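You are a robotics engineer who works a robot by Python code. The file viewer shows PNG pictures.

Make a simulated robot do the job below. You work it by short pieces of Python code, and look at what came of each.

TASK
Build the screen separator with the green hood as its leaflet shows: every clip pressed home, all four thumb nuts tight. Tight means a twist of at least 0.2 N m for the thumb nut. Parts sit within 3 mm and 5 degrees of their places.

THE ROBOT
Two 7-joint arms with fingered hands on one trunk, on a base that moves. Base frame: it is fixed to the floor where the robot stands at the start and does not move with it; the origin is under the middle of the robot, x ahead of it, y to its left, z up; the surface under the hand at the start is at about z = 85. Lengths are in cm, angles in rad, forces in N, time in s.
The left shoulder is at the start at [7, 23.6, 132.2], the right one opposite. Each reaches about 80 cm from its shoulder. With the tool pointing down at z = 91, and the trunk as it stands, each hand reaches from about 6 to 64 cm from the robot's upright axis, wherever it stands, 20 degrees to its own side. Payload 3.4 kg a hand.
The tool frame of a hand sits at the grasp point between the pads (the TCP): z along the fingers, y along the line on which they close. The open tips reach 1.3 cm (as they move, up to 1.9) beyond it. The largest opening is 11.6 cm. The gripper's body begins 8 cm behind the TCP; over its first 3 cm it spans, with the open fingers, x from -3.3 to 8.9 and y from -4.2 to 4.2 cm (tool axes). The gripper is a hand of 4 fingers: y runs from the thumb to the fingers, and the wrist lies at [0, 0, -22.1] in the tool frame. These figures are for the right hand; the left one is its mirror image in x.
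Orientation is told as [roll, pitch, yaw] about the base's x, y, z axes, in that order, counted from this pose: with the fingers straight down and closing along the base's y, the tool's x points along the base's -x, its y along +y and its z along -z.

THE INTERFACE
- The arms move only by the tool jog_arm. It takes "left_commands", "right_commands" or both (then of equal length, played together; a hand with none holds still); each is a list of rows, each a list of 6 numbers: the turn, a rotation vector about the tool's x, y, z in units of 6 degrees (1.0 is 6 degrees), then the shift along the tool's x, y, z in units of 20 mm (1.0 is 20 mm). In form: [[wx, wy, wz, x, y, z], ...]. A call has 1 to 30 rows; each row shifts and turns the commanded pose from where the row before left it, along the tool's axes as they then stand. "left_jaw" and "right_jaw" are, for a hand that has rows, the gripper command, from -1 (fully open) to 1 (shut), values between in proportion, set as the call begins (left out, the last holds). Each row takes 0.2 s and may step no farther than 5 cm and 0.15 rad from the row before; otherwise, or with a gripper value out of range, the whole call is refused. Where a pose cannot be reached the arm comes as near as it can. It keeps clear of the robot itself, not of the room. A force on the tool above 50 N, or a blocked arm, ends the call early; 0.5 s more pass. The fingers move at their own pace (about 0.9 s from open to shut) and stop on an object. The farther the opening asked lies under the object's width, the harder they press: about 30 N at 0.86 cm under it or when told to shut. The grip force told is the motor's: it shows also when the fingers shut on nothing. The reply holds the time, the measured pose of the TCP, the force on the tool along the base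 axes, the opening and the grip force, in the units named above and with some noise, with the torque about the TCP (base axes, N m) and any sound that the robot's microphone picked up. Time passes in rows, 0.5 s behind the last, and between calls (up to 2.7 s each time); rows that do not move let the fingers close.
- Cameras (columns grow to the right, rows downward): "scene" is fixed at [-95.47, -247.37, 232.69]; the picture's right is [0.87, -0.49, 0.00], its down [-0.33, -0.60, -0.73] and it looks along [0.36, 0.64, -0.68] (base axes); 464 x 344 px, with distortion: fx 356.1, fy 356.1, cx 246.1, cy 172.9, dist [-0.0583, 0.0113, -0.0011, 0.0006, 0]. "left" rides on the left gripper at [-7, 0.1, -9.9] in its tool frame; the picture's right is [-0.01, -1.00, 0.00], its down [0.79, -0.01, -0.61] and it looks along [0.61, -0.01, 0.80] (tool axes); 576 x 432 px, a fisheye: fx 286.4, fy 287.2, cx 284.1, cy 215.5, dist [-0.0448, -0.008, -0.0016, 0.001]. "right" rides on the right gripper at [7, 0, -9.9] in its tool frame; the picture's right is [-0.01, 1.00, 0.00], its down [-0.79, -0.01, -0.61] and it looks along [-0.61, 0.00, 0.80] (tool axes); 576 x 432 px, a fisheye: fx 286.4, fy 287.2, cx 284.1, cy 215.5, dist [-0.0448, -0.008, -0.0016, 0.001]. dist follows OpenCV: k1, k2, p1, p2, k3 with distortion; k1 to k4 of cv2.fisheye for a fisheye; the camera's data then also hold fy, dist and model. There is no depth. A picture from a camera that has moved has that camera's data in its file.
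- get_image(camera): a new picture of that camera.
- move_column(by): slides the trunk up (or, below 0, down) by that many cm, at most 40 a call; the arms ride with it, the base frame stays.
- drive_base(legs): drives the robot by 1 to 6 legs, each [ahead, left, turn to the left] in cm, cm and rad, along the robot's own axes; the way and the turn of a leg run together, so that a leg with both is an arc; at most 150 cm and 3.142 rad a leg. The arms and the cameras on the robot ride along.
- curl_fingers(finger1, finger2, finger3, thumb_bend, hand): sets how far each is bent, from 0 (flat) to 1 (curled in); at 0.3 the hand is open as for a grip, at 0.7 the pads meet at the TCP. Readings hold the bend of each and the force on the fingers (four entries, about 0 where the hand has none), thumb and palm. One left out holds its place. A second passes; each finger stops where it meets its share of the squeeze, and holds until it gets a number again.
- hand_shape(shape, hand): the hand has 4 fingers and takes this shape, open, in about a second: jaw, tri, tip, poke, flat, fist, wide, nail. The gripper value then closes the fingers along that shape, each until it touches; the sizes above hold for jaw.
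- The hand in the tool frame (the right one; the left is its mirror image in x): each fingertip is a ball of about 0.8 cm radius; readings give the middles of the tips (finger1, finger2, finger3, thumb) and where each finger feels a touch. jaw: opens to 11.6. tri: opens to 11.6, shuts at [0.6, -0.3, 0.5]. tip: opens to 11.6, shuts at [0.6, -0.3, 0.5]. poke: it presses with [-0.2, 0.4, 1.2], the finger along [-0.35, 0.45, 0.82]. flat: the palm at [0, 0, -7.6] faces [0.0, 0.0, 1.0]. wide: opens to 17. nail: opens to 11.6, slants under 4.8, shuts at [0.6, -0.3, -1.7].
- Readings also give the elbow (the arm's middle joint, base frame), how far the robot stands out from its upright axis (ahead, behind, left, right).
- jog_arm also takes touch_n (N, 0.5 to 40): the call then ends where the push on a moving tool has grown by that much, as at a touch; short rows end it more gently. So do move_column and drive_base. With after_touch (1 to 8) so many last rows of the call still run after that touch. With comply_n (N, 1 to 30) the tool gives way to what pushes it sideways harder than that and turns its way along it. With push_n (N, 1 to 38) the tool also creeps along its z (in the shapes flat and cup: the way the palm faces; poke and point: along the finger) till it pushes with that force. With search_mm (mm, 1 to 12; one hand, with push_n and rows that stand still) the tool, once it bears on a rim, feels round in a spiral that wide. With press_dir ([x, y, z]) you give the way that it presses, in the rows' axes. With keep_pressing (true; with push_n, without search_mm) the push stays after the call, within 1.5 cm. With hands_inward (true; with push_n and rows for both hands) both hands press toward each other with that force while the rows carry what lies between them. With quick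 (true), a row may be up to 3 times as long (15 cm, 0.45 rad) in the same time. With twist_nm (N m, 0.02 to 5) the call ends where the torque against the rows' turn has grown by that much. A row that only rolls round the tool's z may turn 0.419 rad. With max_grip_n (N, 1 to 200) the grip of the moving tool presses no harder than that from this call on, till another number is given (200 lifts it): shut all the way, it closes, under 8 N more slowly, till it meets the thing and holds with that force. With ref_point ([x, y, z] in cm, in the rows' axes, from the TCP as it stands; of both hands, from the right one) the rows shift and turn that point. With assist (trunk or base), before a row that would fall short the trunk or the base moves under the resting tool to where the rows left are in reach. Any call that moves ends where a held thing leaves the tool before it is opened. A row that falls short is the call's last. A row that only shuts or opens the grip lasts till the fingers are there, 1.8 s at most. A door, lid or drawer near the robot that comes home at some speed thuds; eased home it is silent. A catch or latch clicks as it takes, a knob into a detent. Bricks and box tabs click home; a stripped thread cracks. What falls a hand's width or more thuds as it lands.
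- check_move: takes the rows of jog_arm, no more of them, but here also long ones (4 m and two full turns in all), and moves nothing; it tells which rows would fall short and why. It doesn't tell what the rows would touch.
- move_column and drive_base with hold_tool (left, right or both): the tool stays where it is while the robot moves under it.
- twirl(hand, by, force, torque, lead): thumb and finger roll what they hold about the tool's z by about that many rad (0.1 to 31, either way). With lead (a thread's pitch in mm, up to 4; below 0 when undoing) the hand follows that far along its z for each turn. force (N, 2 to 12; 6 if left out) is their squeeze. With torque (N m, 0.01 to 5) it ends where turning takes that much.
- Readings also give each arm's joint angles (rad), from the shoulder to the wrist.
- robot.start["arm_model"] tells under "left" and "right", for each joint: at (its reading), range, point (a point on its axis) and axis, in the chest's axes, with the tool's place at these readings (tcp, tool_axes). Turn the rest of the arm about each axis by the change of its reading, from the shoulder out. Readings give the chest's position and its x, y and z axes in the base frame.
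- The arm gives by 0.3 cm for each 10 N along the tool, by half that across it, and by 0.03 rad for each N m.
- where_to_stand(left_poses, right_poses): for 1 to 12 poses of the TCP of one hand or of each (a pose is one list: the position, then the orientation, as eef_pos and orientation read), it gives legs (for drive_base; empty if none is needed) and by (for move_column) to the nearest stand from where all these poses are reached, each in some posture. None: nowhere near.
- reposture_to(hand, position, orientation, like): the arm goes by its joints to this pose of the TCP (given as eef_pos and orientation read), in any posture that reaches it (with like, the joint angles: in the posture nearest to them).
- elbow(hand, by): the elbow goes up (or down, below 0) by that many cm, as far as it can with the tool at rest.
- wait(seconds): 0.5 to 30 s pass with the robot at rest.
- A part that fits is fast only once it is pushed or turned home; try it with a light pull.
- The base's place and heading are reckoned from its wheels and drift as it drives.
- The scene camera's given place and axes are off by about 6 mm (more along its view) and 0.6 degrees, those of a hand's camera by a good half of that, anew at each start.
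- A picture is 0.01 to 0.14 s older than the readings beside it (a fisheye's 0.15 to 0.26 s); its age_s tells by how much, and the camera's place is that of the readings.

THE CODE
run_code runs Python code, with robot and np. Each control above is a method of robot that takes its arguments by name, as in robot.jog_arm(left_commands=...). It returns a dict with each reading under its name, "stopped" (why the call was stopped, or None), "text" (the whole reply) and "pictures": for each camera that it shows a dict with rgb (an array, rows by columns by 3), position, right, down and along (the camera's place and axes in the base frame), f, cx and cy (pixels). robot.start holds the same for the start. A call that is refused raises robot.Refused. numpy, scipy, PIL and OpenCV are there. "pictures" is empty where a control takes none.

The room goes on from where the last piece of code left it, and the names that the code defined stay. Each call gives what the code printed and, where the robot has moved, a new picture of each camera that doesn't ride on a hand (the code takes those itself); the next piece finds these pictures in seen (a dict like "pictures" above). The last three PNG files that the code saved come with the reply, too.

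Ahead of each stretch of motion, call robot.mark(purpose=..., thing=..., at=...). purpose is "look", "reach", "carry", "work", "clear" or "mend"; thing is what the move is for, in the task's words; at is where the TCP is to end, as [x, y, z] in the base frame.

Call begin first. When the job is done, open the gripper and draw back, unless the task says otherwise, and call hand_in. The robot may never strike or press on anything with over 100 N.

Request:
begin()

```text
The code runs in /workdir/runs/start0.
time: 0.0
left_eef_pos: [51.34, 24.57, 105.84]
left_orientation: [0.0, 0.001, 0.0]
left_force: [0.0, -0.5, 0.2]
left_moment: [0.0, -0.07, -0.02]
left_opening: 11.59
left_gripper_force: 0.1
left_shape: jaw
left_bend: [0.3, 0.3, 0.3, 0.3]
left_finger forces: [0.1, 0.1, 0.0, 0.0, 0.0, 0.0]
left_fingertips: [[-1.93, 6.67, 0.49], [1.83, 6.61, 0.47], [1.86, -6.54, 0.49], [-1.85, -6.58, 0.47]]
left_joint angles: [0.78, 0.56, -0.543, 1.607, 0.862, -2.012, 2.1]
left_elbow: [25.61, 36.8, 116.91]
right_eef_pos: [36.5, -18.64, 113.68]
right_orientation: [-0.001, 0.0, 0.001]
right_force: [0.4, 0.4, -0.2]
right_moment: [0.02, 0.0, 0.0]
right_opening: 11.61
right_gripper_force: 0.0
right_shape: jaw
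right_bend: [0.3, 0.3, 0.3, 0.3]
right_finger forces: [0.0, 0.1, 0.1, 0.0, 0.0, 0.1]
right_fingertips: [[1.95, 6.59, 0.46], [-1.9, 6.55, 0.51], [-1.95, -6.67, 0.43], [1.87, -6.57, 0.54]]
right_joint angles: [-0.6, 2.353, 0.667, 2.258, 2.025, -1.122, -0.51]
right_elbow: [20.06, -41.77, 147.88]
trunk travel left (down, up): [-82.8, 11.2]
robot x, y, heading: [-0.05, 0.28, 0.003]
stands out: [60.9, 26.3, 44.5, 49.2]
chest position: [0.33, -0.1, 132.13]
chest axes: [[1.0, 0.0, -0.0026], [0.0, 1.0, 0.0], [0.0026, 0.0, 1.0]]
at 0 s; pictures: scene
```

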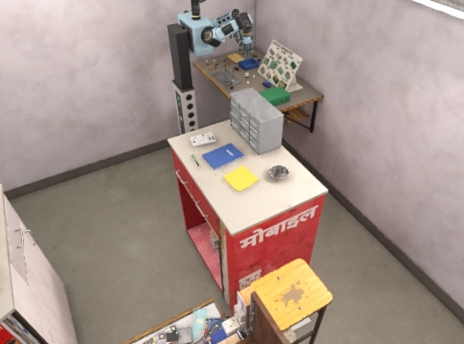

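```python
from PIL import Image
import cv2, json
print(robot.start.keys())
def save(p,name,s=2):
    im=Image.fromarray(p['rgb']); im=im.resize((im.width*s,im.height*s),Image.LANCZOS); im.save(name)
L=robot.get_image(camera='left'); R=robot.get_image(camera='right')
print(L.keys()); print(L['text'])
pl=L['pictures']['left']; pr=R['pictures']['right']
print({k:v for k,v in pl.items() if k!='rgb'})
print({k:v for k,v in pr.items() if k!='rgb'})
save(pl,'l0.png'); save(pr,'r0.png')
s=robot.start['pictures']['scene']['rgb']
Image.fromarray(s[20:140,170:340]).resize((170*6,120*6),Image.LANCZOS).save('s0.png')
print(robot.start['arm_model'])
```

```text
dict_keys(['stopped', 'text', 'time', 'left_eef_pos', 'left_orientation', 'left_force', 'left_moment', 'left_opening', 'left_gripper_force', 'left_shape', 'left_bend', 'left_finger forces', 'left_fingertips', 'left_joint angles', 'left_elbow', 'right_eef_pos', 'right_orientation', 'right_force', 'right_moment', 'right_opening', 'right_gripper_force', 'right_shape', 'right_bend', 'right_finger forces', 'right_fingertips', 'right_joint angles', 'right_elbow', 'trunk travel left (down, up)', 'robot x, y, heading', 'stands out', 'chest position', 'chest axes', 'pictures', 'arm_model'])
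dict_keys(['stopped', 'text', 'taken', 'pictures'])
taken
{'position': array([ 58.32,  24.56, 115.71]), 'right': array([ 8.7e-03, -1.0e+00,  5.0e-04]), 'down': array([-0.7943, -0.0066,  0.6074]), 'along': array([-0.6073, -0.0056, -0.7944]), 'f': 286.4, 'cx': 284.1, 'cy': 215.5, 'fy': 287.2, 'dist': array([-0.0448, -0.008 , -0.0016,  0.001 ]), 'model': 'fisheye', 'age_s': 0.255}
{'position': array([ 29.69, -18.57, 123.63]), 'right': array([7.9e-03, 1.0e+00, 6.0e-04]), 'down': array([ 0.7949, -0.0066,  0.6066]), 'along': array([ 0.6066, -0.0043, -0.795 ]), 'f': 286.4, 'cx': 284.1, 'cy': 215.5, 'fy': 287.2, 'dist': array([-0.0448, -0.008 , -0.0016,  0.001 ]), 'model': 'fisheye', 'age_s': 0.256}
{'left': {'at': [0.77981, 0.56043, -0.5421, 1.60675, 0.86254, -2.01289, 2.09963], 'range': [[-1.15192, 2.96706], [-0.40143, 2.56563], [-2.56563, 2.56563], [0.03491, 2.51327], [-2.86234, 2.86234], [-2.00713, 2.00713], [-3.00197, 3.00197]], 'point': [[6.65, 16.92, 0.03], [6.65, 23.61, 0.03], [11.55, 27.97, -4.9], [25.28, 36.89, -15.23], [34.64, 33.95, -12.73], [50.71, 24.54, -3.84], [50.73, 24.54, -9.34]], 'axis': [[0.0, -1.0, 0.0], [0.7092, 0.0, 0.705], [-0.5971, -0.5315, 0.6008], [-0.0449, -0.7256, -0.6866], [-0.7789, 0.4558, -0.4308], [-0.5044, -0.8635, -0.0018], [-0.0037, 0.0001, 1.0]], 'slides': [False, False, False, False, False, False, False], 'tcp': [50.8, 24.54, -25.98], 'tool_axes': [[-1.0, -0.0003, -0.0037], [-0.0002, 1.0, -0.0001], [0.0037, -0.0001, -1.0]]}, 'right': {'at': [-0.60004, 2.35201, 0.66706, 2.25915, 2.02476, -1.12277, -0.50894], 'range': [[-1.15192, 2.96706], [-0.40143, 2.56563], [-2.56563, 2.56563], [0.03491, 2.51327], [-2.86234, 2.86234], [-2.00713, 2.00713], [-3.00197, 3.00197]], 'point': [[6.65, -16.92, 0.03], [6.65, -23.61, 0.03], [9.9, -29.43, 4.8], [20.06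, -41.78, 15.73], [26.85, -34.91, 12.69], [35.95, -18.65, 3.8], [35.97, -18.65, -1.7]], 'axis': [[0.0, -1.0, 0.0], [-0.8268, 0.0, 0.5625], [0.3961, -0.71, 0.5822], [-0.1977, 0.5533, 0.8092], [0.4408, 0.7875, -0.4307], [0.8736, -0.4867, 0.0043], [0.0051, 0.0003, -1.0]], 'slides': [False, False, False, False, False, False, False], 'tcp': [36.06, -18.65, -18.34], 'tool_axes': [[-1.0, -0.0007, -0.0051], [-0.0007, 1.0, 0.0003], [0.0051, 0.0003, -1.0]]}}
at 0 s; pictures: l0.png, r0.png, s0.png
```

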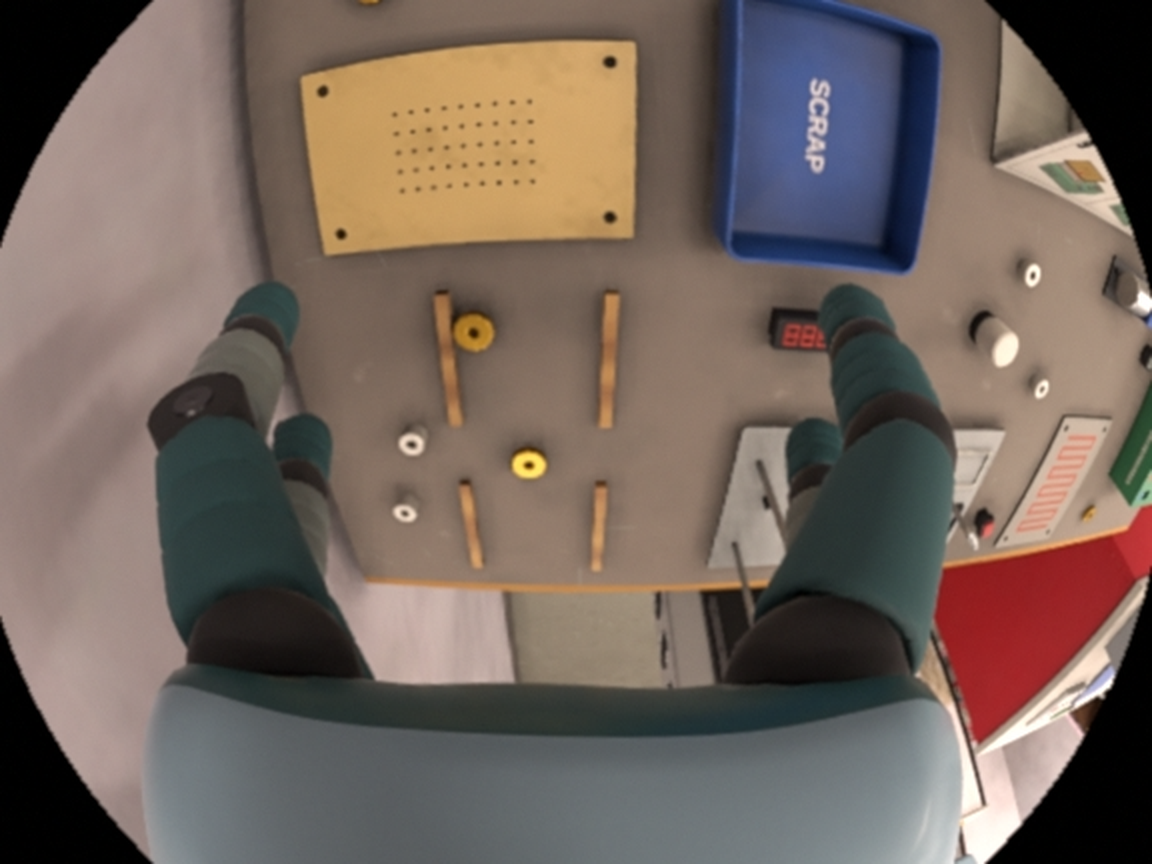

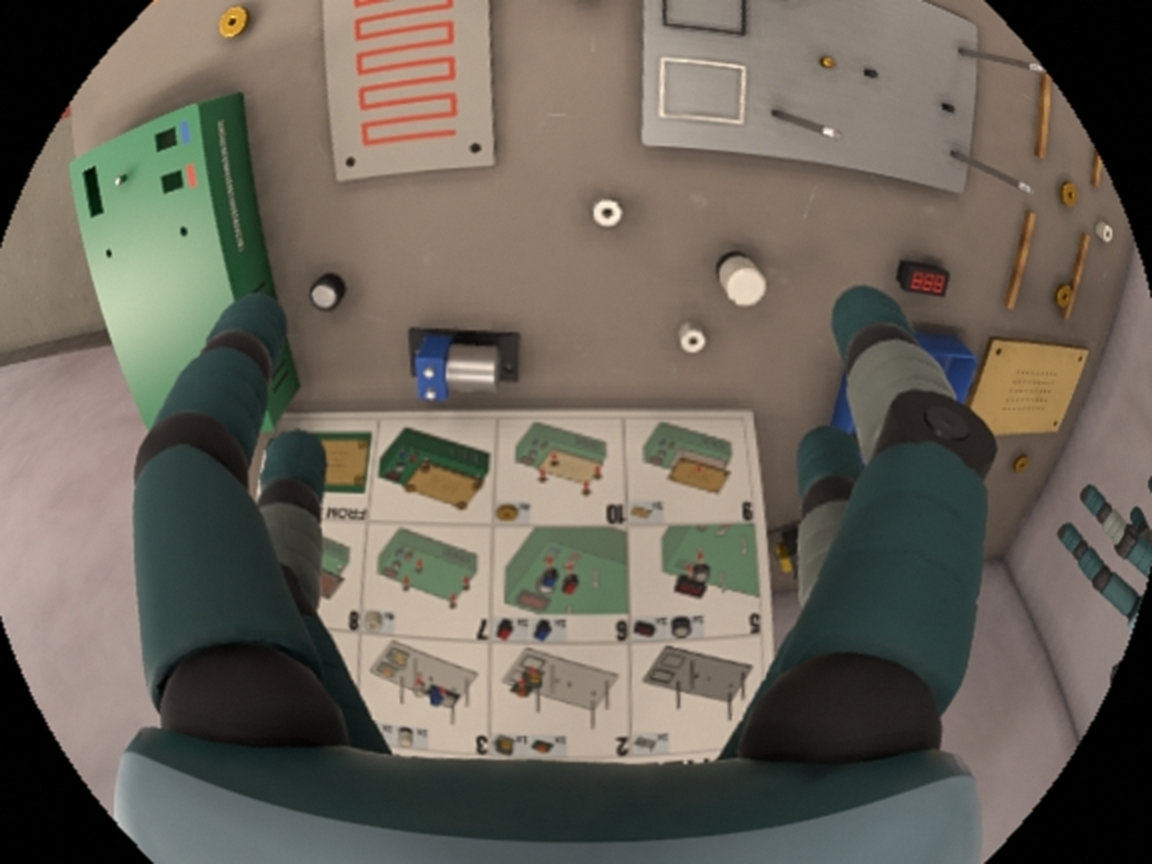

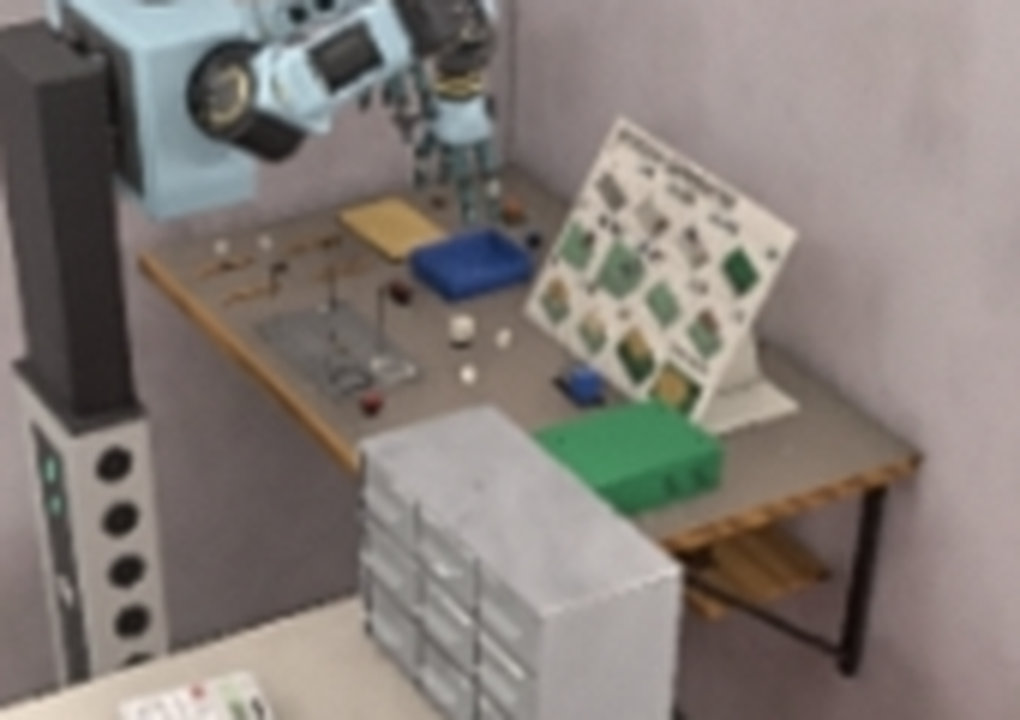

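```python
from scipy.spatial.transform import Rotation as Rot
def proj(p,P):
    P=np.asarray(P,float); d=P-p['position']
    x=d@p['right']; y=d@p['down']; z=d@p['along']
    if p.get('model')=='fisheye':
        r=np.hypot(x,y); th=np.arctan2(r,z); k=p['dist']
        thd=th*(1+k[0]*th**2+k[1]*th**4+k[2]*th**6+k[3]*th**8)
        s=thd/np.maximum(r,1e-9)
        return np.stack([p['f']*x*s+p['cx'],p['fy']*y*s+p['cy']],-1)
    else:
        k=p['dist']; a=x/z;b=y/z;r2=a*a+b*b
        c=1+k[0]*r2+k[1]*r2**2+k[4]*r2**3
        return np.stack([p['f']*(a*c+2*k[2]*a*b+k[3]*(r2+2*a*a))+p['cx'],p['fy']*(b*c+k[2]*(r2+2*b*b)+2*k[3]*a*b)+p['cy']],-1)
def ray(p,u,v):
    a=(u-p['cx'])/p['f']; b=(v-p['cy'])/p['fy']; k=p['dist']
    if p.get('model')=='fisheye':
        thd=np.hypot(a,b); th=thd
        for i in range(20): th=thd/(1+k[0]*th**2+k[1]*th**4+k[2]*th**6+k[3]*th**8)
        s=np.sin(th)/max(thd,1e-9)
        d=a*s*p['right']+b*s*p['down']+np.cos(th)*p['along']
    else:
        x,y=cv2.undistortPoints(np.array([[[u,v]]],float),np.array([[p['f'],0,p['cx']],[0,p['fy'],p['cy']],[0,0,1]]),np.array(k))[0,0]
        d=x*p['right']+y*p['down']+p['along']
    return d/np.linalg.norm(d)
def hit(p,u,v,z):
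    d=ray(p,u,v); return p['position']+d*(z-p['position'][2])/d[2]
def tri(obs):
    A=np.zeros((3,3));b=np.zeros(3)
    for p,u,v in obs:
        d=ray(p,u,v);M=np.eye(3)-np.outer(d,d);A+=M;b+=M@p['position']
    X=np.linalg.solve(A,b)
    return X,[np.round(proj(p,X)-[u,v],1) for p,u,v in obs]
def plane(p,O,ex,ey,w,h,ppc,rgb=None):
    # O: top-left corner; ex: picture right; ey: picture down
    U,V=np.meshgrid((np.arange(int(w*ppc))+.5)/ppc,(np.arange(int(h*ppc))+.5)/ppc)
    P=np.asarray(O,float)+U[...,None]*np.asarray(ex,float)+V[...,None]*np.asarray(ey,float)
    uv=proj(p,P).astype(np.float32)
    return cv2.remap(p['rgb'] if rgb is None else rgb,uv[...,0],uv[...,1],cv2.INTER_CUBIC)
def top(p,x0,x1,y0,y1,z,ppc,name=None,grid=5):
    im=plane(p,[x1,y1,z],[0,-1,0],[-1,0,0],y1-y0,x1-x0,ppc).copy()
    if grid:
        for x in np.arange(np.ceil(x0/grid)*grid,x1,grid):
            r=int((x1-x)*ppc); cv2.line(im,(0,r),(12,r),(255,255,0),1); cv2.putText(im,'%g'%x,(14,r+4),0,0.4,(255,255,0),1)
            for y in np.arange(np.ceil(y0/grid)*grid,y1,grid):
                c=int((y1-y)*ppc); cv2.drawMarker(im,(c,r),(0,255,255),cv2.MARKER_CROSS,5,1)
        for y in np.arange(np.ceil(y0/grid)*grid,y1,grid):
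            c=int((y1-y)*ppc); cv2.line(im,(c,0),(c,12),(255,255,0),1); cv2.putText(im,'%g'%y,(c-8,24),0,0.4,(255,255,0),1)
    if name: Image.fromarray(im).save(name)
    return im
def avg(cam,n=6):
    ps=[robot.get_image(camera=cam)['pictures'][cam] for i in range(n)]
    p=dict(ps[-1]); p['rgb']=np.clip(np.mean([q['rgb'].astype(float) for q in ps],0)+.5,0,255).astype(np.uint8)
    for k in ['position','right','down','along']:
        p[k]=np.mean([q[k] for q in ps],0)
    return p
def look(p,center_uv=None,P=None,fov=40,size=900,name=None,up=(0,0,1),aspect=1.0):
    d=ray(p,*center_uv) if P is None else (np.asarray(P,float)-p['position'])
    d=d/np.linalg.norm(d); up=np.asarray(up,float)
    r=np.cross(d,up); r/=np.linalg.norm(r); dn=np.cross(d,r)
    w=2*np.tan(np.radians(fov/2)); h=w/aspect
    im=plane(p,p['position']+d-r*w/2-dn*h/2,r,dn,w,h,size/w)
    if name: Image.fromarray(im).save(name)
    return im
pl=avg('left');pr=avg('right');ps=avg('scene')
print({k:v for k,v in ps.items() if k!='rgb'})
top(pl,15,75,-45,50,85,13,'tl.png');top(pr,10,75,-60,50,85,12,'tr.png')
look(pr,(250,300),fov=62,size=1300,name='leaf.png',aspect=1.4)
```

```text
{'position': array([ -95.47, -247.37,  232.69]), 'right': array([ 0.8732, -0.4874,  0.    ]), 'down': array([-0.3331, -0.5968, -0.73  ]), 'along': array([ 0.3558,  0.6374, -0.6835]), 'f': 356.1, 'cx': 246.1, 'cy': 172.9, 'fy': 356.1, 'dist': array([-0.0583,  0.0113, -0.0011,  0.0006,  0.    ]), 'model': 'radial', 'age_s': 0.1}
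at 0 s; pictures: tl.png, tr.png, leaf.png
```

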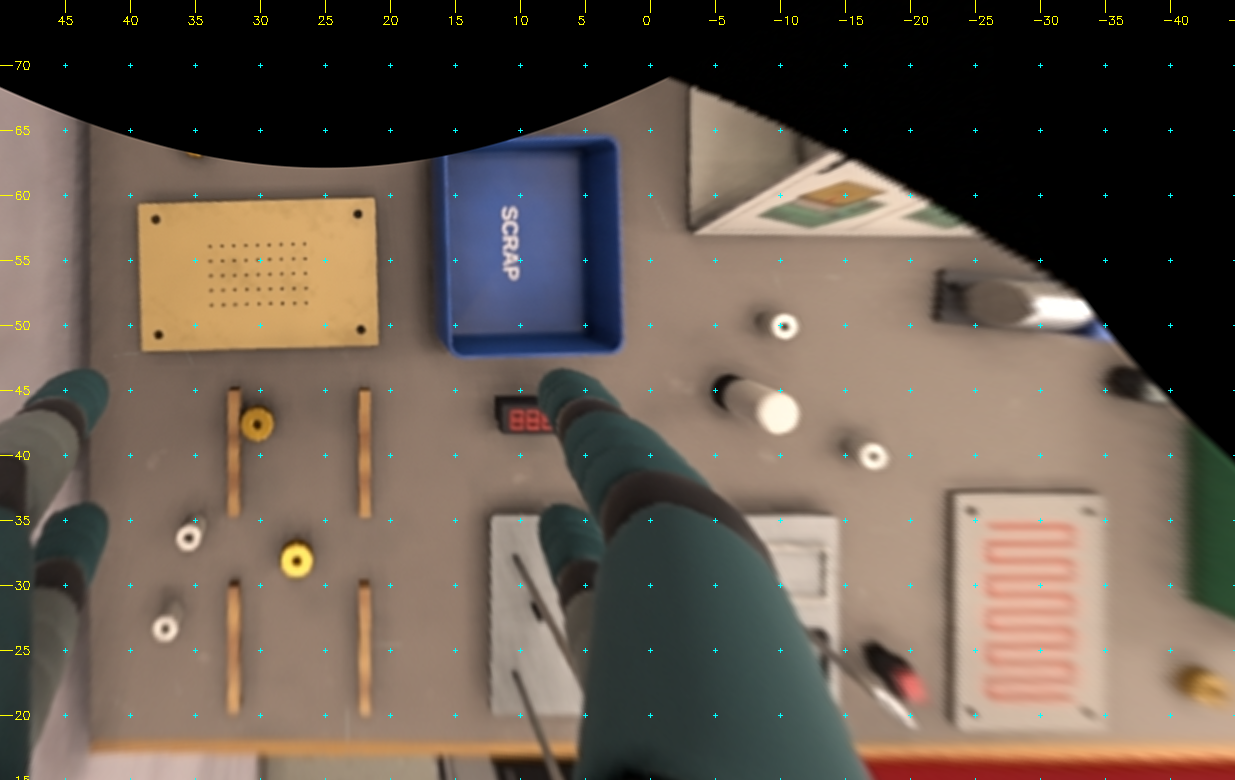

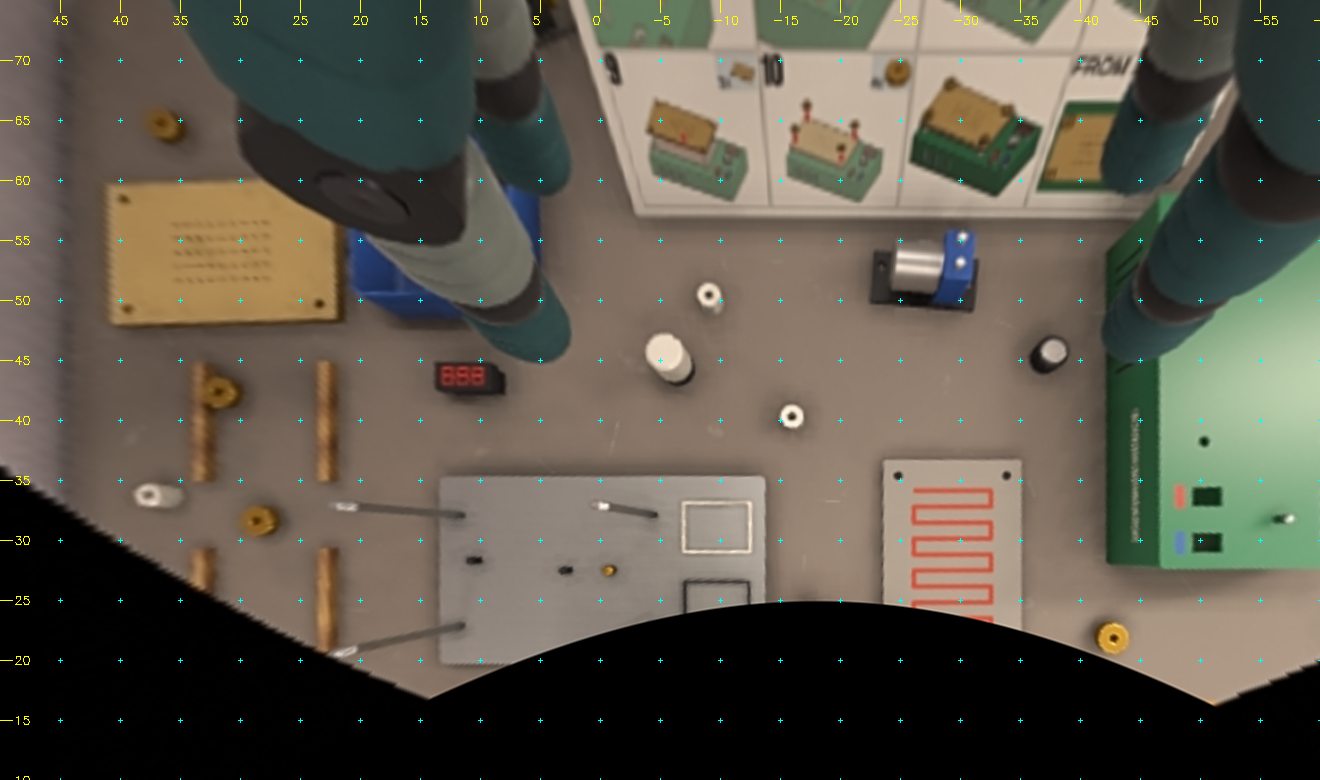

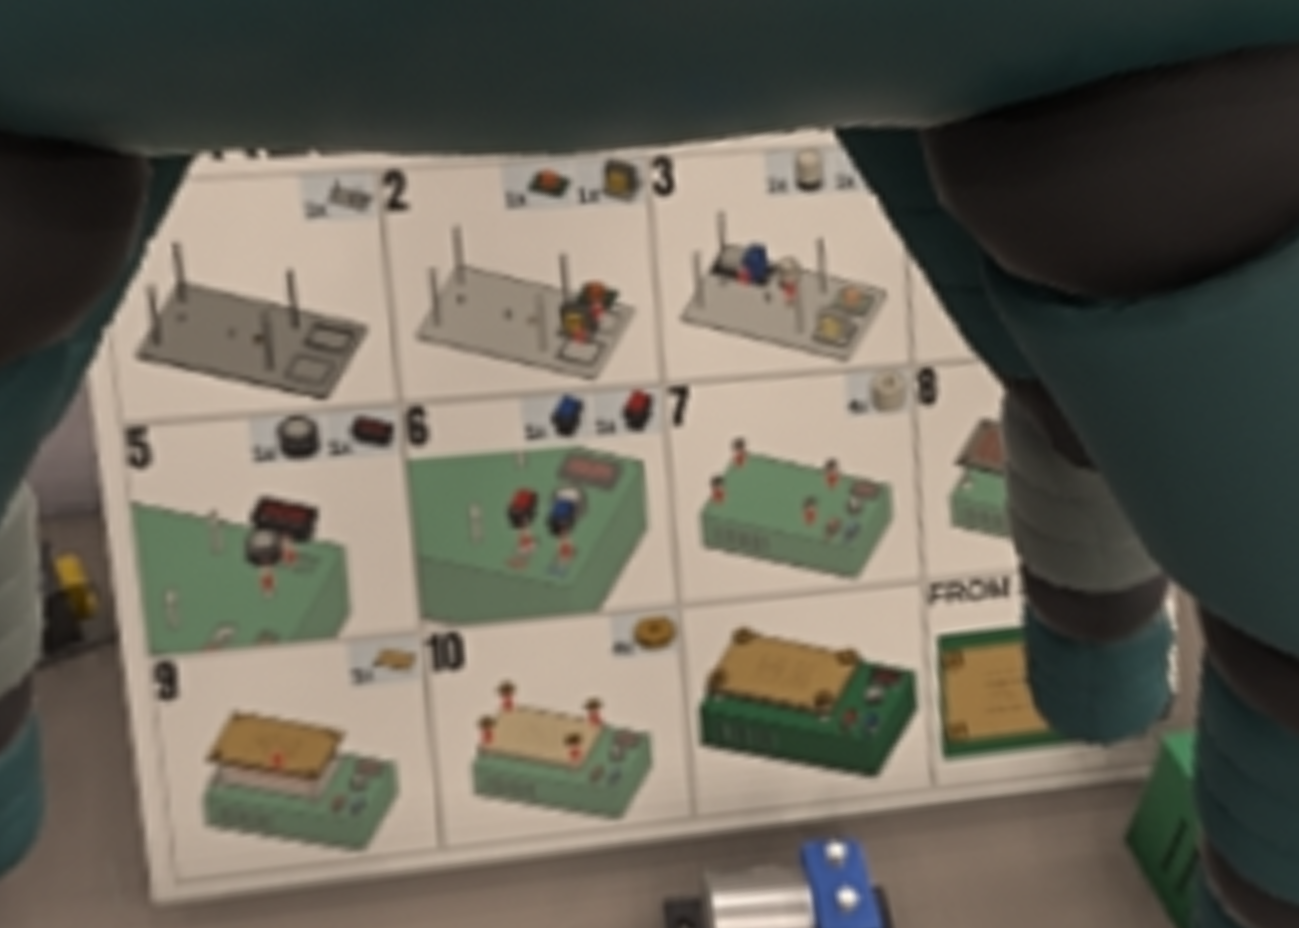

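```python
def sz(u,v): return (170+u/6-0.5+0.08,20+v/6-0.5+0.08)
for n,(u,v),z in [('pcb',(513,210),86),('trafo',(535,240),87),('nut',(438,202),85.5),('filter',(461,330),88),('red',(372,403),87),('tabFL',(140,258),85),('tabBR',(918,458),85),('tabBL',(510,165),85),('leafBL',(527,313),85),('leafBR',(697,428),85),('dark',(280,268),87),('hoodc',(720,447),92),('hoodc2',(660,402),92),('hoodc3',(628,480),92)]:
    print(n,hit(ps,*sz(u,v),z).round(1))
d=ray(ps,*sz(620,118)); print('leafTL',ps['position']+d*(-3-ps['position'][1])/d[1])
d=ray(ps,*sz(797,235)); print('leafTR',ps['position']+d*(-47-ps['position'][1])/d[1])
print('trafo R',hit(pr,393,277,87))
im=top(ps,5,100,-80,55,86,9,'ts.png',grid=10)
Image.fromarray(pr['rgb'][200:330,370:540]).resize((170*7,130*7),Image.BICUBIC).save('c1.png')
Image.fromarray(pl['rgb'][100:300,400:576]).resize((176*6,200*6),Image.BICUBIC).save('c2.png')
```

```text
pcb [67.7 27.7 86. ]
trafo [64.3 15.1 87. ]
nut [59.4 37.  85.5]
filter [39.5 -6.1 88. ]
red [ 19.9 -16.6  87. ]
tabFL [10.9 43.  85. ]
tabBR [ 77.9 -61.2  85. ]
tabBL [77.  44.5 85. ]
leafBL [53.2 -1.3 85. ]
leafBR [ 56.6 -40.6  85. ]
dark [26.3 25.7 87. ]
hoodc [ 49.3 -55.8  92. ]
hoodc2 [ 48.9 -42.6  92. ]
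hoodc3 [ 34.9 -56.8  92. ]
leafTL [ 66.60754375  -3.         112.12093016]
leafTR [ 64.89966941 -47.         113.35374895]
trafo R [74.10774346  4.08270207 87.        ]
at 0 s; pictures: ts.png, c1.png, c2.png
```

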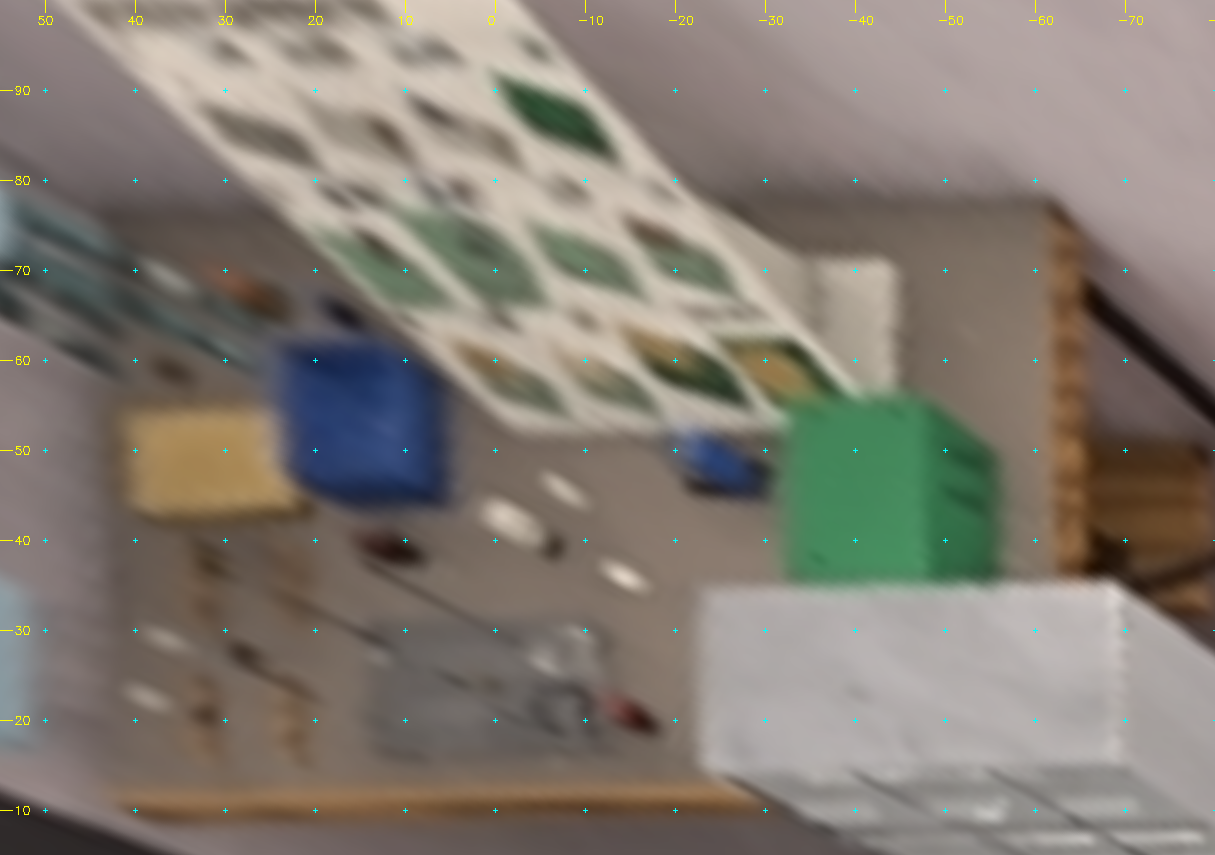

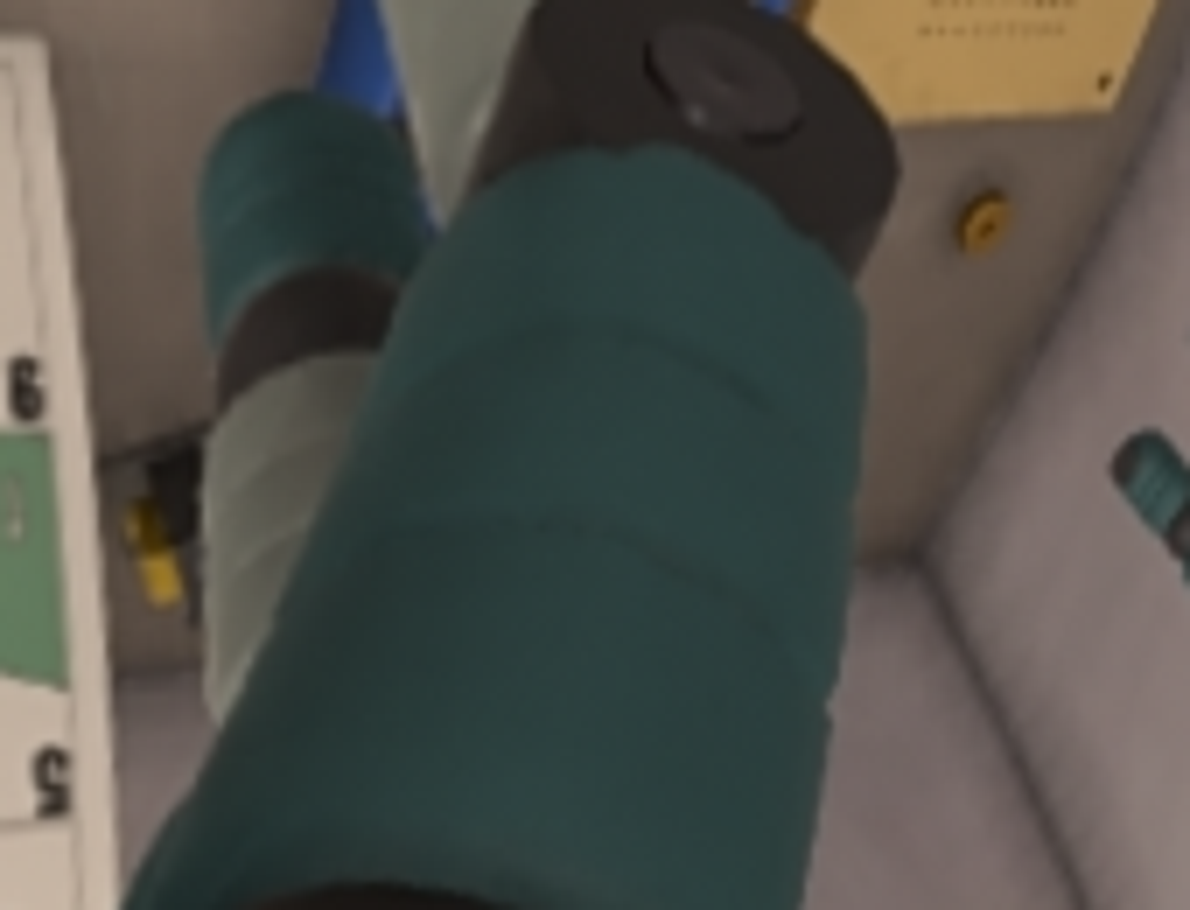

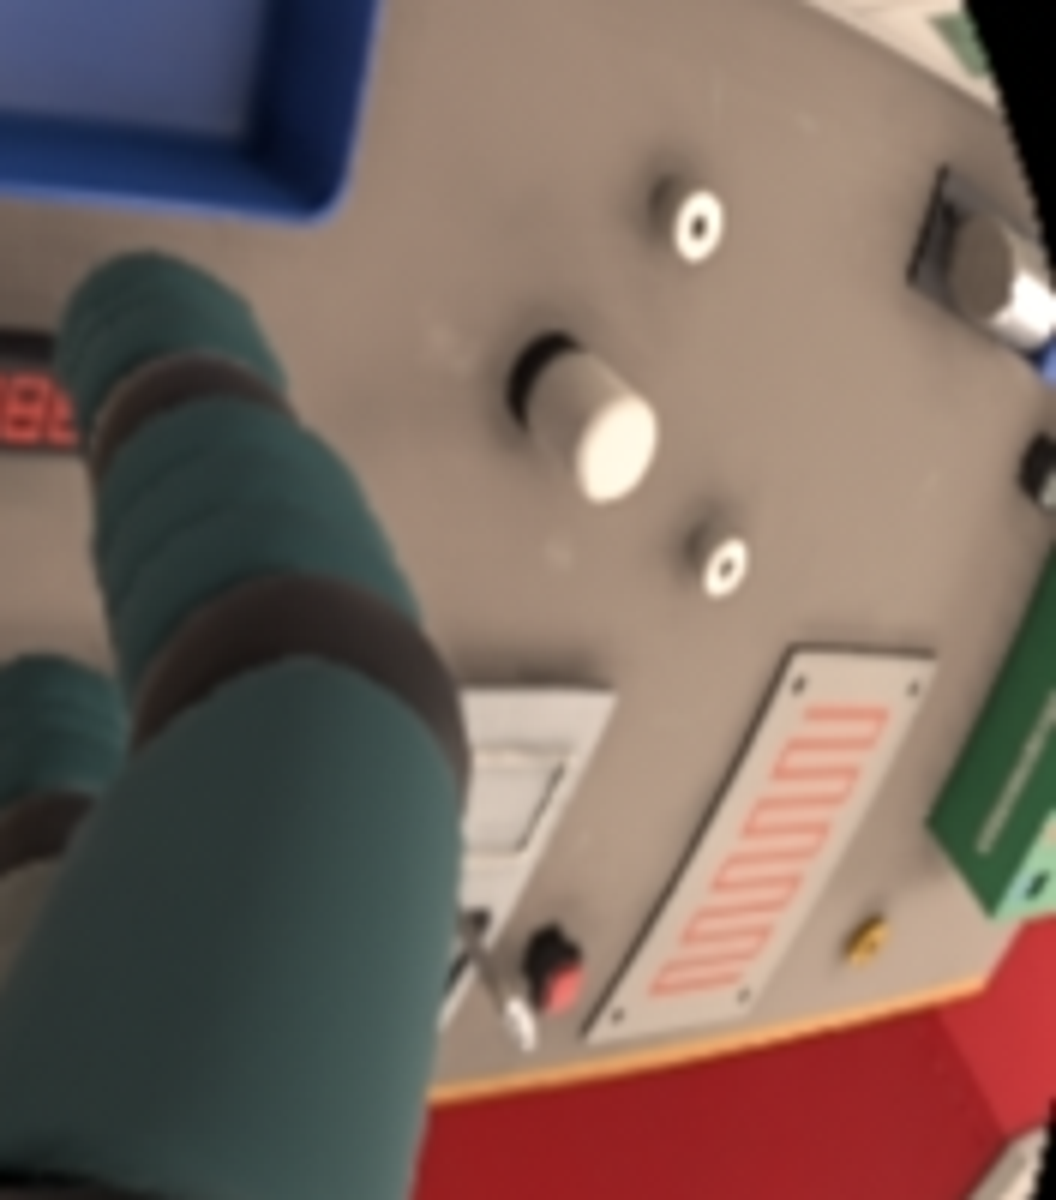

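```python
for uv in [(10,198),(100,172),(165,151),(300,163),(380,243),(455,317)]:
    print(uv,hit(ps,*uv,0).round(1))
print(hit(pl,256,320,0),hit(pl,257,340,0),hit(pl,254,298,0))
R0=np.diag([-1.,1,-1])
def ori2R(o): return Rot.from_euler('xyz',o).as_matrix()@R0
def R2ori(R): return Rot.from_matrix(R@R0).as_euler('xyz')
print(ori2R([0,0,0]))
for pose in [[72,25,88,0,0,0],[72,25,88,0,0,1.57],[72,25,88,0,0,3.14],[74,4,88,0,0,0],[74,4,88,0,0,3.14],[74,4,88,0,-0.4,3.14*0],[30,-10,88,0,0,0],[24,-10,88,0,0,3.14]]:
    r=robot.where_to_stand(left_poses=[pose]); print(pose,r['text'])
Image.fromarray(ps['rgb'][0:200,120:260]).resize((140*6,200*6),Image.BICUBIC).save('c1.png')
```

```text
(10, 198) [-178.5   45.     0. ]
(100, 172) [-97.3  39.6   0. ]
(165, 151) [-31.1  38.9  -0. ]
(300, 163) [ 79.  -43.8   0. ]
(380, 243) [  78.9 -153.8    0. ]
(455, 317) [  79.7 -225.1    0. ]
[-130.30716279   44.30198707    0.        ] [-1.64543430e+02  4.58596603e+01 -1.42108547e-14] [-1.01034035e+02  4.36917043e+01  1.42108547e-14]
[[-1.  0.  0.]
 [ 0.  1.  0.]
 [ 0.  0. -1.]]
[72, 25, 88, 0, 0, 0] legs: [[15.0, 0.0, 0.0], [0.0, 0.0, -0.262]]
by: -10.0
[72, 25, 88, 0, 0, 1.57] legs: [[15.0, 0.0, 0.0], [0.0, 0.0, -0.262]]
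by: -10.0
[72, 25, 88, 0, 0, 3.14] legs: [[15.0, 0.0, 0.0], [0.0, 0.0, -0.262]]
by: -10.0
[74, 4, 88, 0, 0, 0] legs: [[7.5, 0.0, 0.0], [0.0, 0.0, -1.047]]
by: -10.0
[74, 4, 88, 0, 0, 3.14] legs: [[7.5, 0.0, 0.0], [0.0, 0.0, -1.047]]
by: -10.0
[74, 4, 88, 0, -0.4, 0.0] legs: [[15.0, -7.5, 0.0], [0.0, 0.0, -0.262]]
by: 0.0
[30, -10, 88, 0, 0, 0] legs: []
by: 0.0
[24, -10, 88, 0, 0, 3.14] legs: []
by: 0.0
at 0 s; pictures: scene, c1.png
```

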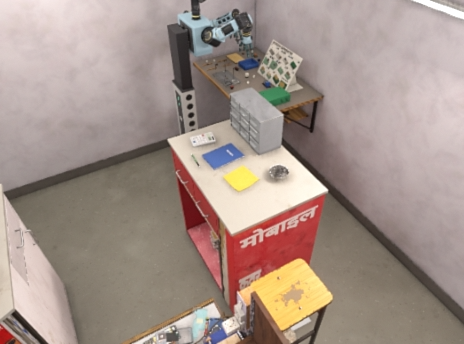

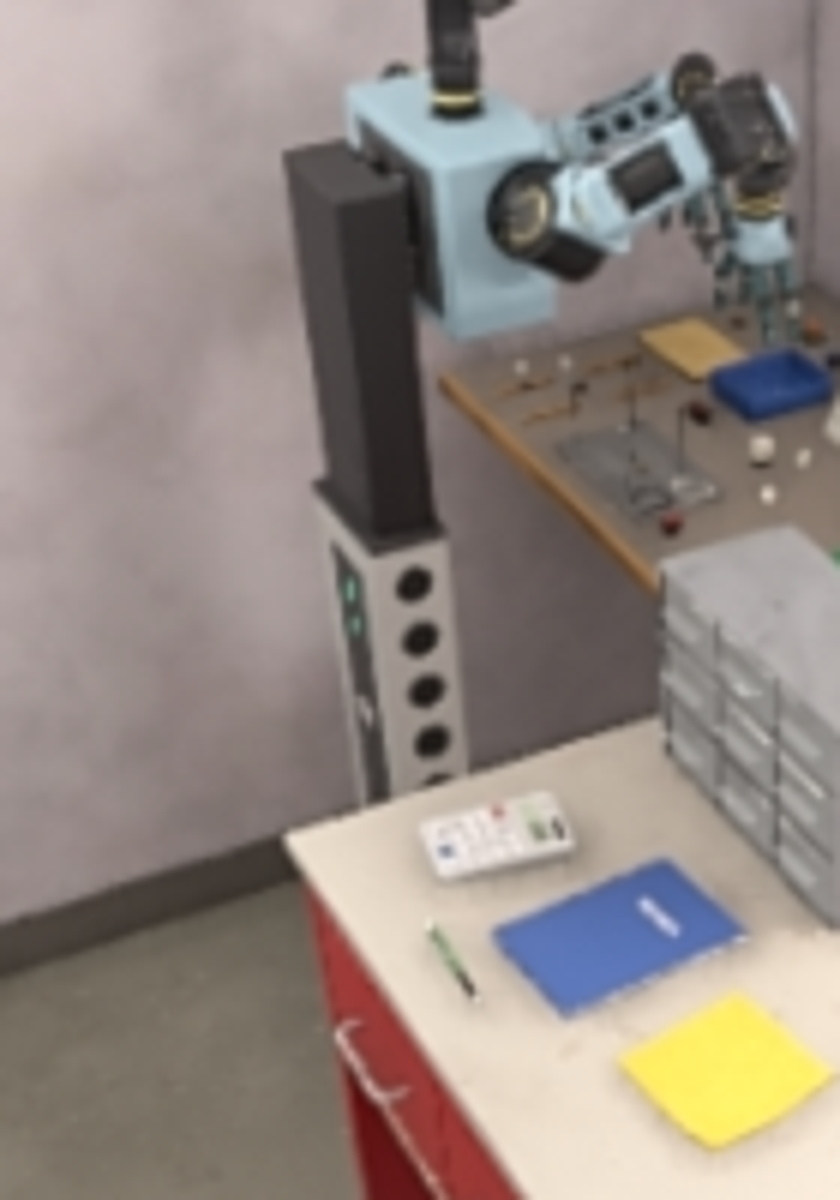

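```python
from scipy.spatial.transform import Slerp
from scipy.ndimage import gaussian_filter1d
S=dict(robot.start)
LOG=[]
def upd(r):
    global S
    for k,v in r.items():
        S[k]=v
    LOG.append({k:v for k,v in r.items() if k!='pictures'})
    return r
def pose(h): return np.array(S[h+'_eef_pos'],float), ori2R(S[h+'_orientation'])
def rep(hs=('left','right'),full=False):
    print('t',S['time'],'stopped:',S['stopped'],'base',S['robot x, y, heading'],'chest z',S['chest position'][2],'out',S['stands out'])
    for h in hs:
        print(h,S[h+'_eef_pos'],S[h+'_orientation'],'F',S[h+'_force'],'M',S[h+'_moment'],'open',S[h+'_opening'],'grip',S[h+'_gripper_force'],'\n   q',S[h+'_joint angles'],'elb',S[h+'_elbow'],'ff',S[h+'_finger forces'])
    known=('time','left_','right_','trunk travel','robot x','stands out','chest')
    for ln in S['text'].split('\n'):
        if full or not ln.startswith(known) or 'touch' in ln: print('  >',ln)
def W(p,o): return (np.array(p,float), ori2R(o) if np.ndim(o)==1 else np.array(o))
def dense(start,wps,rnd=3.0,step=3.5,astep=0.125):
    # returns densely sampled poses with cost (in rows)
    pts=[start]+list(wps); P=[];Q=[]
    for (p0,r0),(p1,r1) in zip(pts[:-1],pts[1:]):
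        rv=Rot.from_matrix(r0.T@r1).as_rotvec()
        c=max(np.linalg.norm(p1-p0)/step,np.linalg.norm(rv)/astep,1e-3)
        n=max(int(np.ceil(c*40)),1)
        for t in np.arange(n)/n:
            P.append(p0+(p1-p0)*t); Q.append(r0@Rot.from_rotvec(rv*t).as_matrix())
    P.append(pts[-1][0]);Q.append(pts[-1][1]); P=np.array(P);Q=np.array(Q)
    if len(wps)>1 and rnd>0:
        sg=rnd/step*40/2.5; m=min(int(4*sg),len(P)-1)
        Pe=np.vstack([2*P[0]-P[m:0:-1],P,2*P[-1]-P[-2:-m-2:-1]])
        Ps=gaussian_filter1d(Pe,sg,axis=0,mode='nearest')[m:m+len(P)]
        Ps[0]=P[0];Ps[-1]=P[-1];P=Ps
    return P,Q
def ease(n):
    w=np.ones(n)
    if n>=4: w[0]=0.55;w[-1]=0.4;w[-2]=0.8
    return np.cumsum(w)/w.sum()
def nrows(D): 
    c=(len(D[0])-1)/40
    return int(np.ceil(c+(1.25 if c>2.5 else 0)-1e-6)) or 1
def torows(start,D,n):
    P,Q=D; idx=ease(n)*(len(P)-1); rows=[]; p,R=start
    for f in idx:
        i=min(int(np.floor(f)),len(P)-2); t=f-i
        p1=P[i]+(P[i+1]-P[i])*t; R1=Q[i]@Rot.from_rotvec(Rot.from_matrix(Q[i].T@Q[i+1]).as_rotvec()*t).as_matrix()
        rows.append([float(x) for x in np.r_[Rot.from_matrix(R.T@R1).as_rotvec()/np.radians(6),R.T@(p1-p)/2]])
        p,R=p1,R1
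    return rows
def plan(left=None,right=None,n=None,rnd=3.0,step=3.5,astep=0.125,start=None):
    Ds={};st={}
    for h,w in (('left',left),('right',right)):
        if w: st[h]=(start or {}).get(h) or pose(h); Ds[h]=dense(st[h],w,rnd,step,astep)
    N=max(max(nrows(D) for D in Ds.values()),n or 0)
    return {h+'_commands':torows(st[h],Ds[h],N) for h in Ds}
def check(**k):
    c=plan(**k); N=len(list(c.values())[0])
    if N>30:
        c=plan(**dict(k,step=k.get('step',3.5)*N/27,astep=k.get('astep',.125)*N/27))
    r=robot.check_move(**c); print(N,'rows:',r['text']); return r
def move(left=None,right=None,n=None,rnd=3.0,step=3.5,astep=0.125,hold=0,**kw):
    c=plan(left,right,n,rnd,step,astep)
    for k in c: c[k]=c[k]+[[0.]*6]*hold
    N=len(list(c.values())[0]); nc=int(np.ceil(N/30)); m=int(np.ceil(N/nc))
    for i in range(0,N,m):
        r=upd(robot.jog_arm(**{k:v[i:i+m] for k,v in c.items()},**kw))
        if r['stopped']: break
    return r
AM=robot.start['arm_model']
def fk(h,q,chest=None):
    m=AM[h]; T=np.eye(4); pts=[]
    for i in range(7):
        a=np.array(m['axis'][i]);a=a/np.linalg.norm(a);pt=np.array(m['point'][i])
        pts.append(T[:3,:3]@pt+T[:3,3])
        Rm=Rot.from_rotvec(a*(q[i]-m['at'][i])).as_matrix(); A=np.eye(4);A[:3,:3]=Rm;A[:3,3]=pt-Rm@pt
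        T=T@A
    p=T[:3,:3]@np.array(m['tcp'])+T[:3,3]; R=T[:3,:3]@np.array(m['tool_axes']).T
    cp,C=chest if chest else (np.array(S['chest position']),np.array(S['chest axes']).T)
    return cp+C@p,C@R,[cp+C@x for x in pts]
for h in ('left','right'):
    p,R,pts=fk(h,S[h+'_joint angles']); print(p.round(2),R2ori(R).round(3),pts[3].round(1))
r=check(right=[W([45,-24,106],[0,-0.7,0])]); print(r.keys())
r=check(left=[W([58,24,102],[0,-0.5,0])])
```

```text
[ 51.08  24.4  106.01] [ 0.    -0.002 -0.   ] [ 25.6  36.8 116.8]
[ 36.39 -18.74 113.71] [ 0.    -0.003  0.001] [ 20.4 -41.9 147.8]
7 rows: every row is in reach
right fingertips at the last pose, as now bent (base frame): [[43.9, -17.4, 104.4], [46.8, -17.4, 106.8], [46.8, -30.6, 106.8], [43.9, -30.6, 104.4]]
dict_keys(['stopped', 'text', 'every row is in reach', 'right fingertips at the last pose, as now bent (base frame)', 'pictures'])
6 rows: every row is in reach
left fingertips at the last pose, as now bent (base frame): [[59.8, 30.6, 102.6], [56.5, 30.6, 100.8], [56.5, 17.4, 100.8], [59.8, 17.4, 102.6]]
at 0 s; pictures: scene
```

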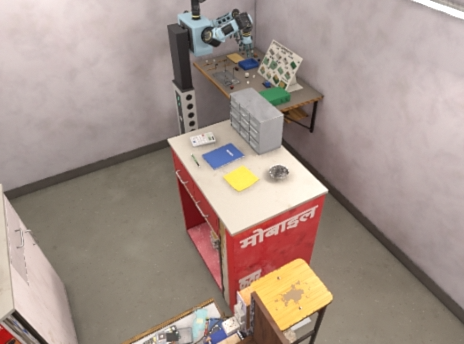

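```python
print(hit(ps,187,231,0).round(0),hit(ps,228,310,0).round(0))
robot.mark(purpose='look',thing='leaflet and the far parts',at=[51,-25,106])
upd(robot.drive_base(legs=[[5,-10,0]])); rep()
k=dict(right=[W([51,-25,106.4],[0,-0.65,0])],left=[W([65,14,104],[0,-0.55,0])])
check(**k)
```

```text
[-50. -67.  -0.] [ -52. -144.    0.]
t 4.7 stopped: stopped in leg 1: the robot was blocked (the scanner: something stands in the base's way); the commanded pose is now the measured one base [3.58, -6.85, -0.004] chest z 132.29 out [60.9, 26.3, 44.5, 49.2]
left [54.86, 17.53, 105.77] [0.0, 0.001, 0.0] F [1.2, -0.1, 0.5] M [-0.01, 0.0, 0.01] open 11.59 grip 0.0 
   q [0.78, 0.56, -0.543, 1.606, 0.862, -2.012, 2.1] elb [28.93, 30.07, 116.75] ff [0.1, 0.0, 0.1, 0.0, 0.0, 0.0]
right [40.32, -25.59, 113.6] [-0.001, 0.001, 0.001] F [0.2, -0.6, 0.3] M [-0.03, -0.06, -0.02] open 11.61 grip 0.1 
   q [-0.6, 2.353, 0.667, 2.258, 2.026, -1.124, -0.51] elb [24.03, -48.79, 147.74] ff [0.0, 0.1, 0.1, 0.0, 0.0, 0.1]
  > stops so far: 1
  > stopped in leg 1: the robot was blocked (the scanner: something stands in the base's way); the commanded pose is now the measured one
7 rows: every row is in reach
left fingertips at the last pose, as now bent (base frame): [[66.8, 20.6, 104.7], [63.6, 20.6, 102.8], [63.6, 7.4, 102.8], [66.8, 7.4, 104.7]]
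right fingertips at the last pose, as now bent (base frame): [[49.6, -18.5, 104.9], [52.6, -18.5, 107.2], [52.6, -31.7, 107.2], [49.6, -31.7, 104.9]]
at 5 s; pictures: scene
```

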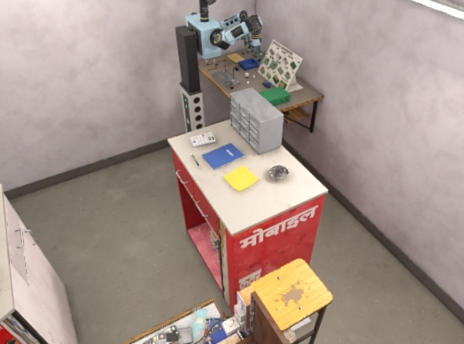

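```python
pl1=avg('left',4);pr1=avg('right',4)
move(**k); rep()
pl2=avg('left');pr2=avg('right',10)
save(pr2,'r.png');save(pl2,'l.png')
look(pr2,P=[63.5,-25,99],fov=95,size=1400,name='leaf.png',aspect=1.35)
```

```text
t 7.4 stopped: None base [3.58, -6.85, -0.004] chest z 132.22 out [64.5, 26.3, 44.3, 48.3]
left [65.06, 13.99, 103.95] [-0.001, -0.548, -0.004] F [0.3, -0.2, 0.8] M [0.03, -0.02, -0.04] open 11.59 grip 0.1 
   q [0.71, 0.559, -0.663, 1.642, 0.543, -1.433, 2.164] elb [27.84, 29.44, 115.43] ff [0.0, 0.0, 0.0, 0.0, 0.0, 0.0]
right [50.61, -25.03, 106.41] [0.003, -0.649, -0.003] F [0.3, -0.1, -0.1] M [-0.03, -0.01, -0.01] open 11.61 grip 0.0 
   q [-0.934, 2.402, 0.599, 2.33, 0.764, -0.93, 0.305] elb [29.04, -47.92, 142.95] ff [0.0, 0.0, 0.1, 0.0, 0.0, 0.1]
  > left joints allow a turn about the tool's z of: [5.585, -1.571]
  > right joints allow a turn about the tool's z of: [2.793, -3.491]
  > stops so far: 1
at 7 s; pictures: scene, r.png, l.png, leaf.png
```

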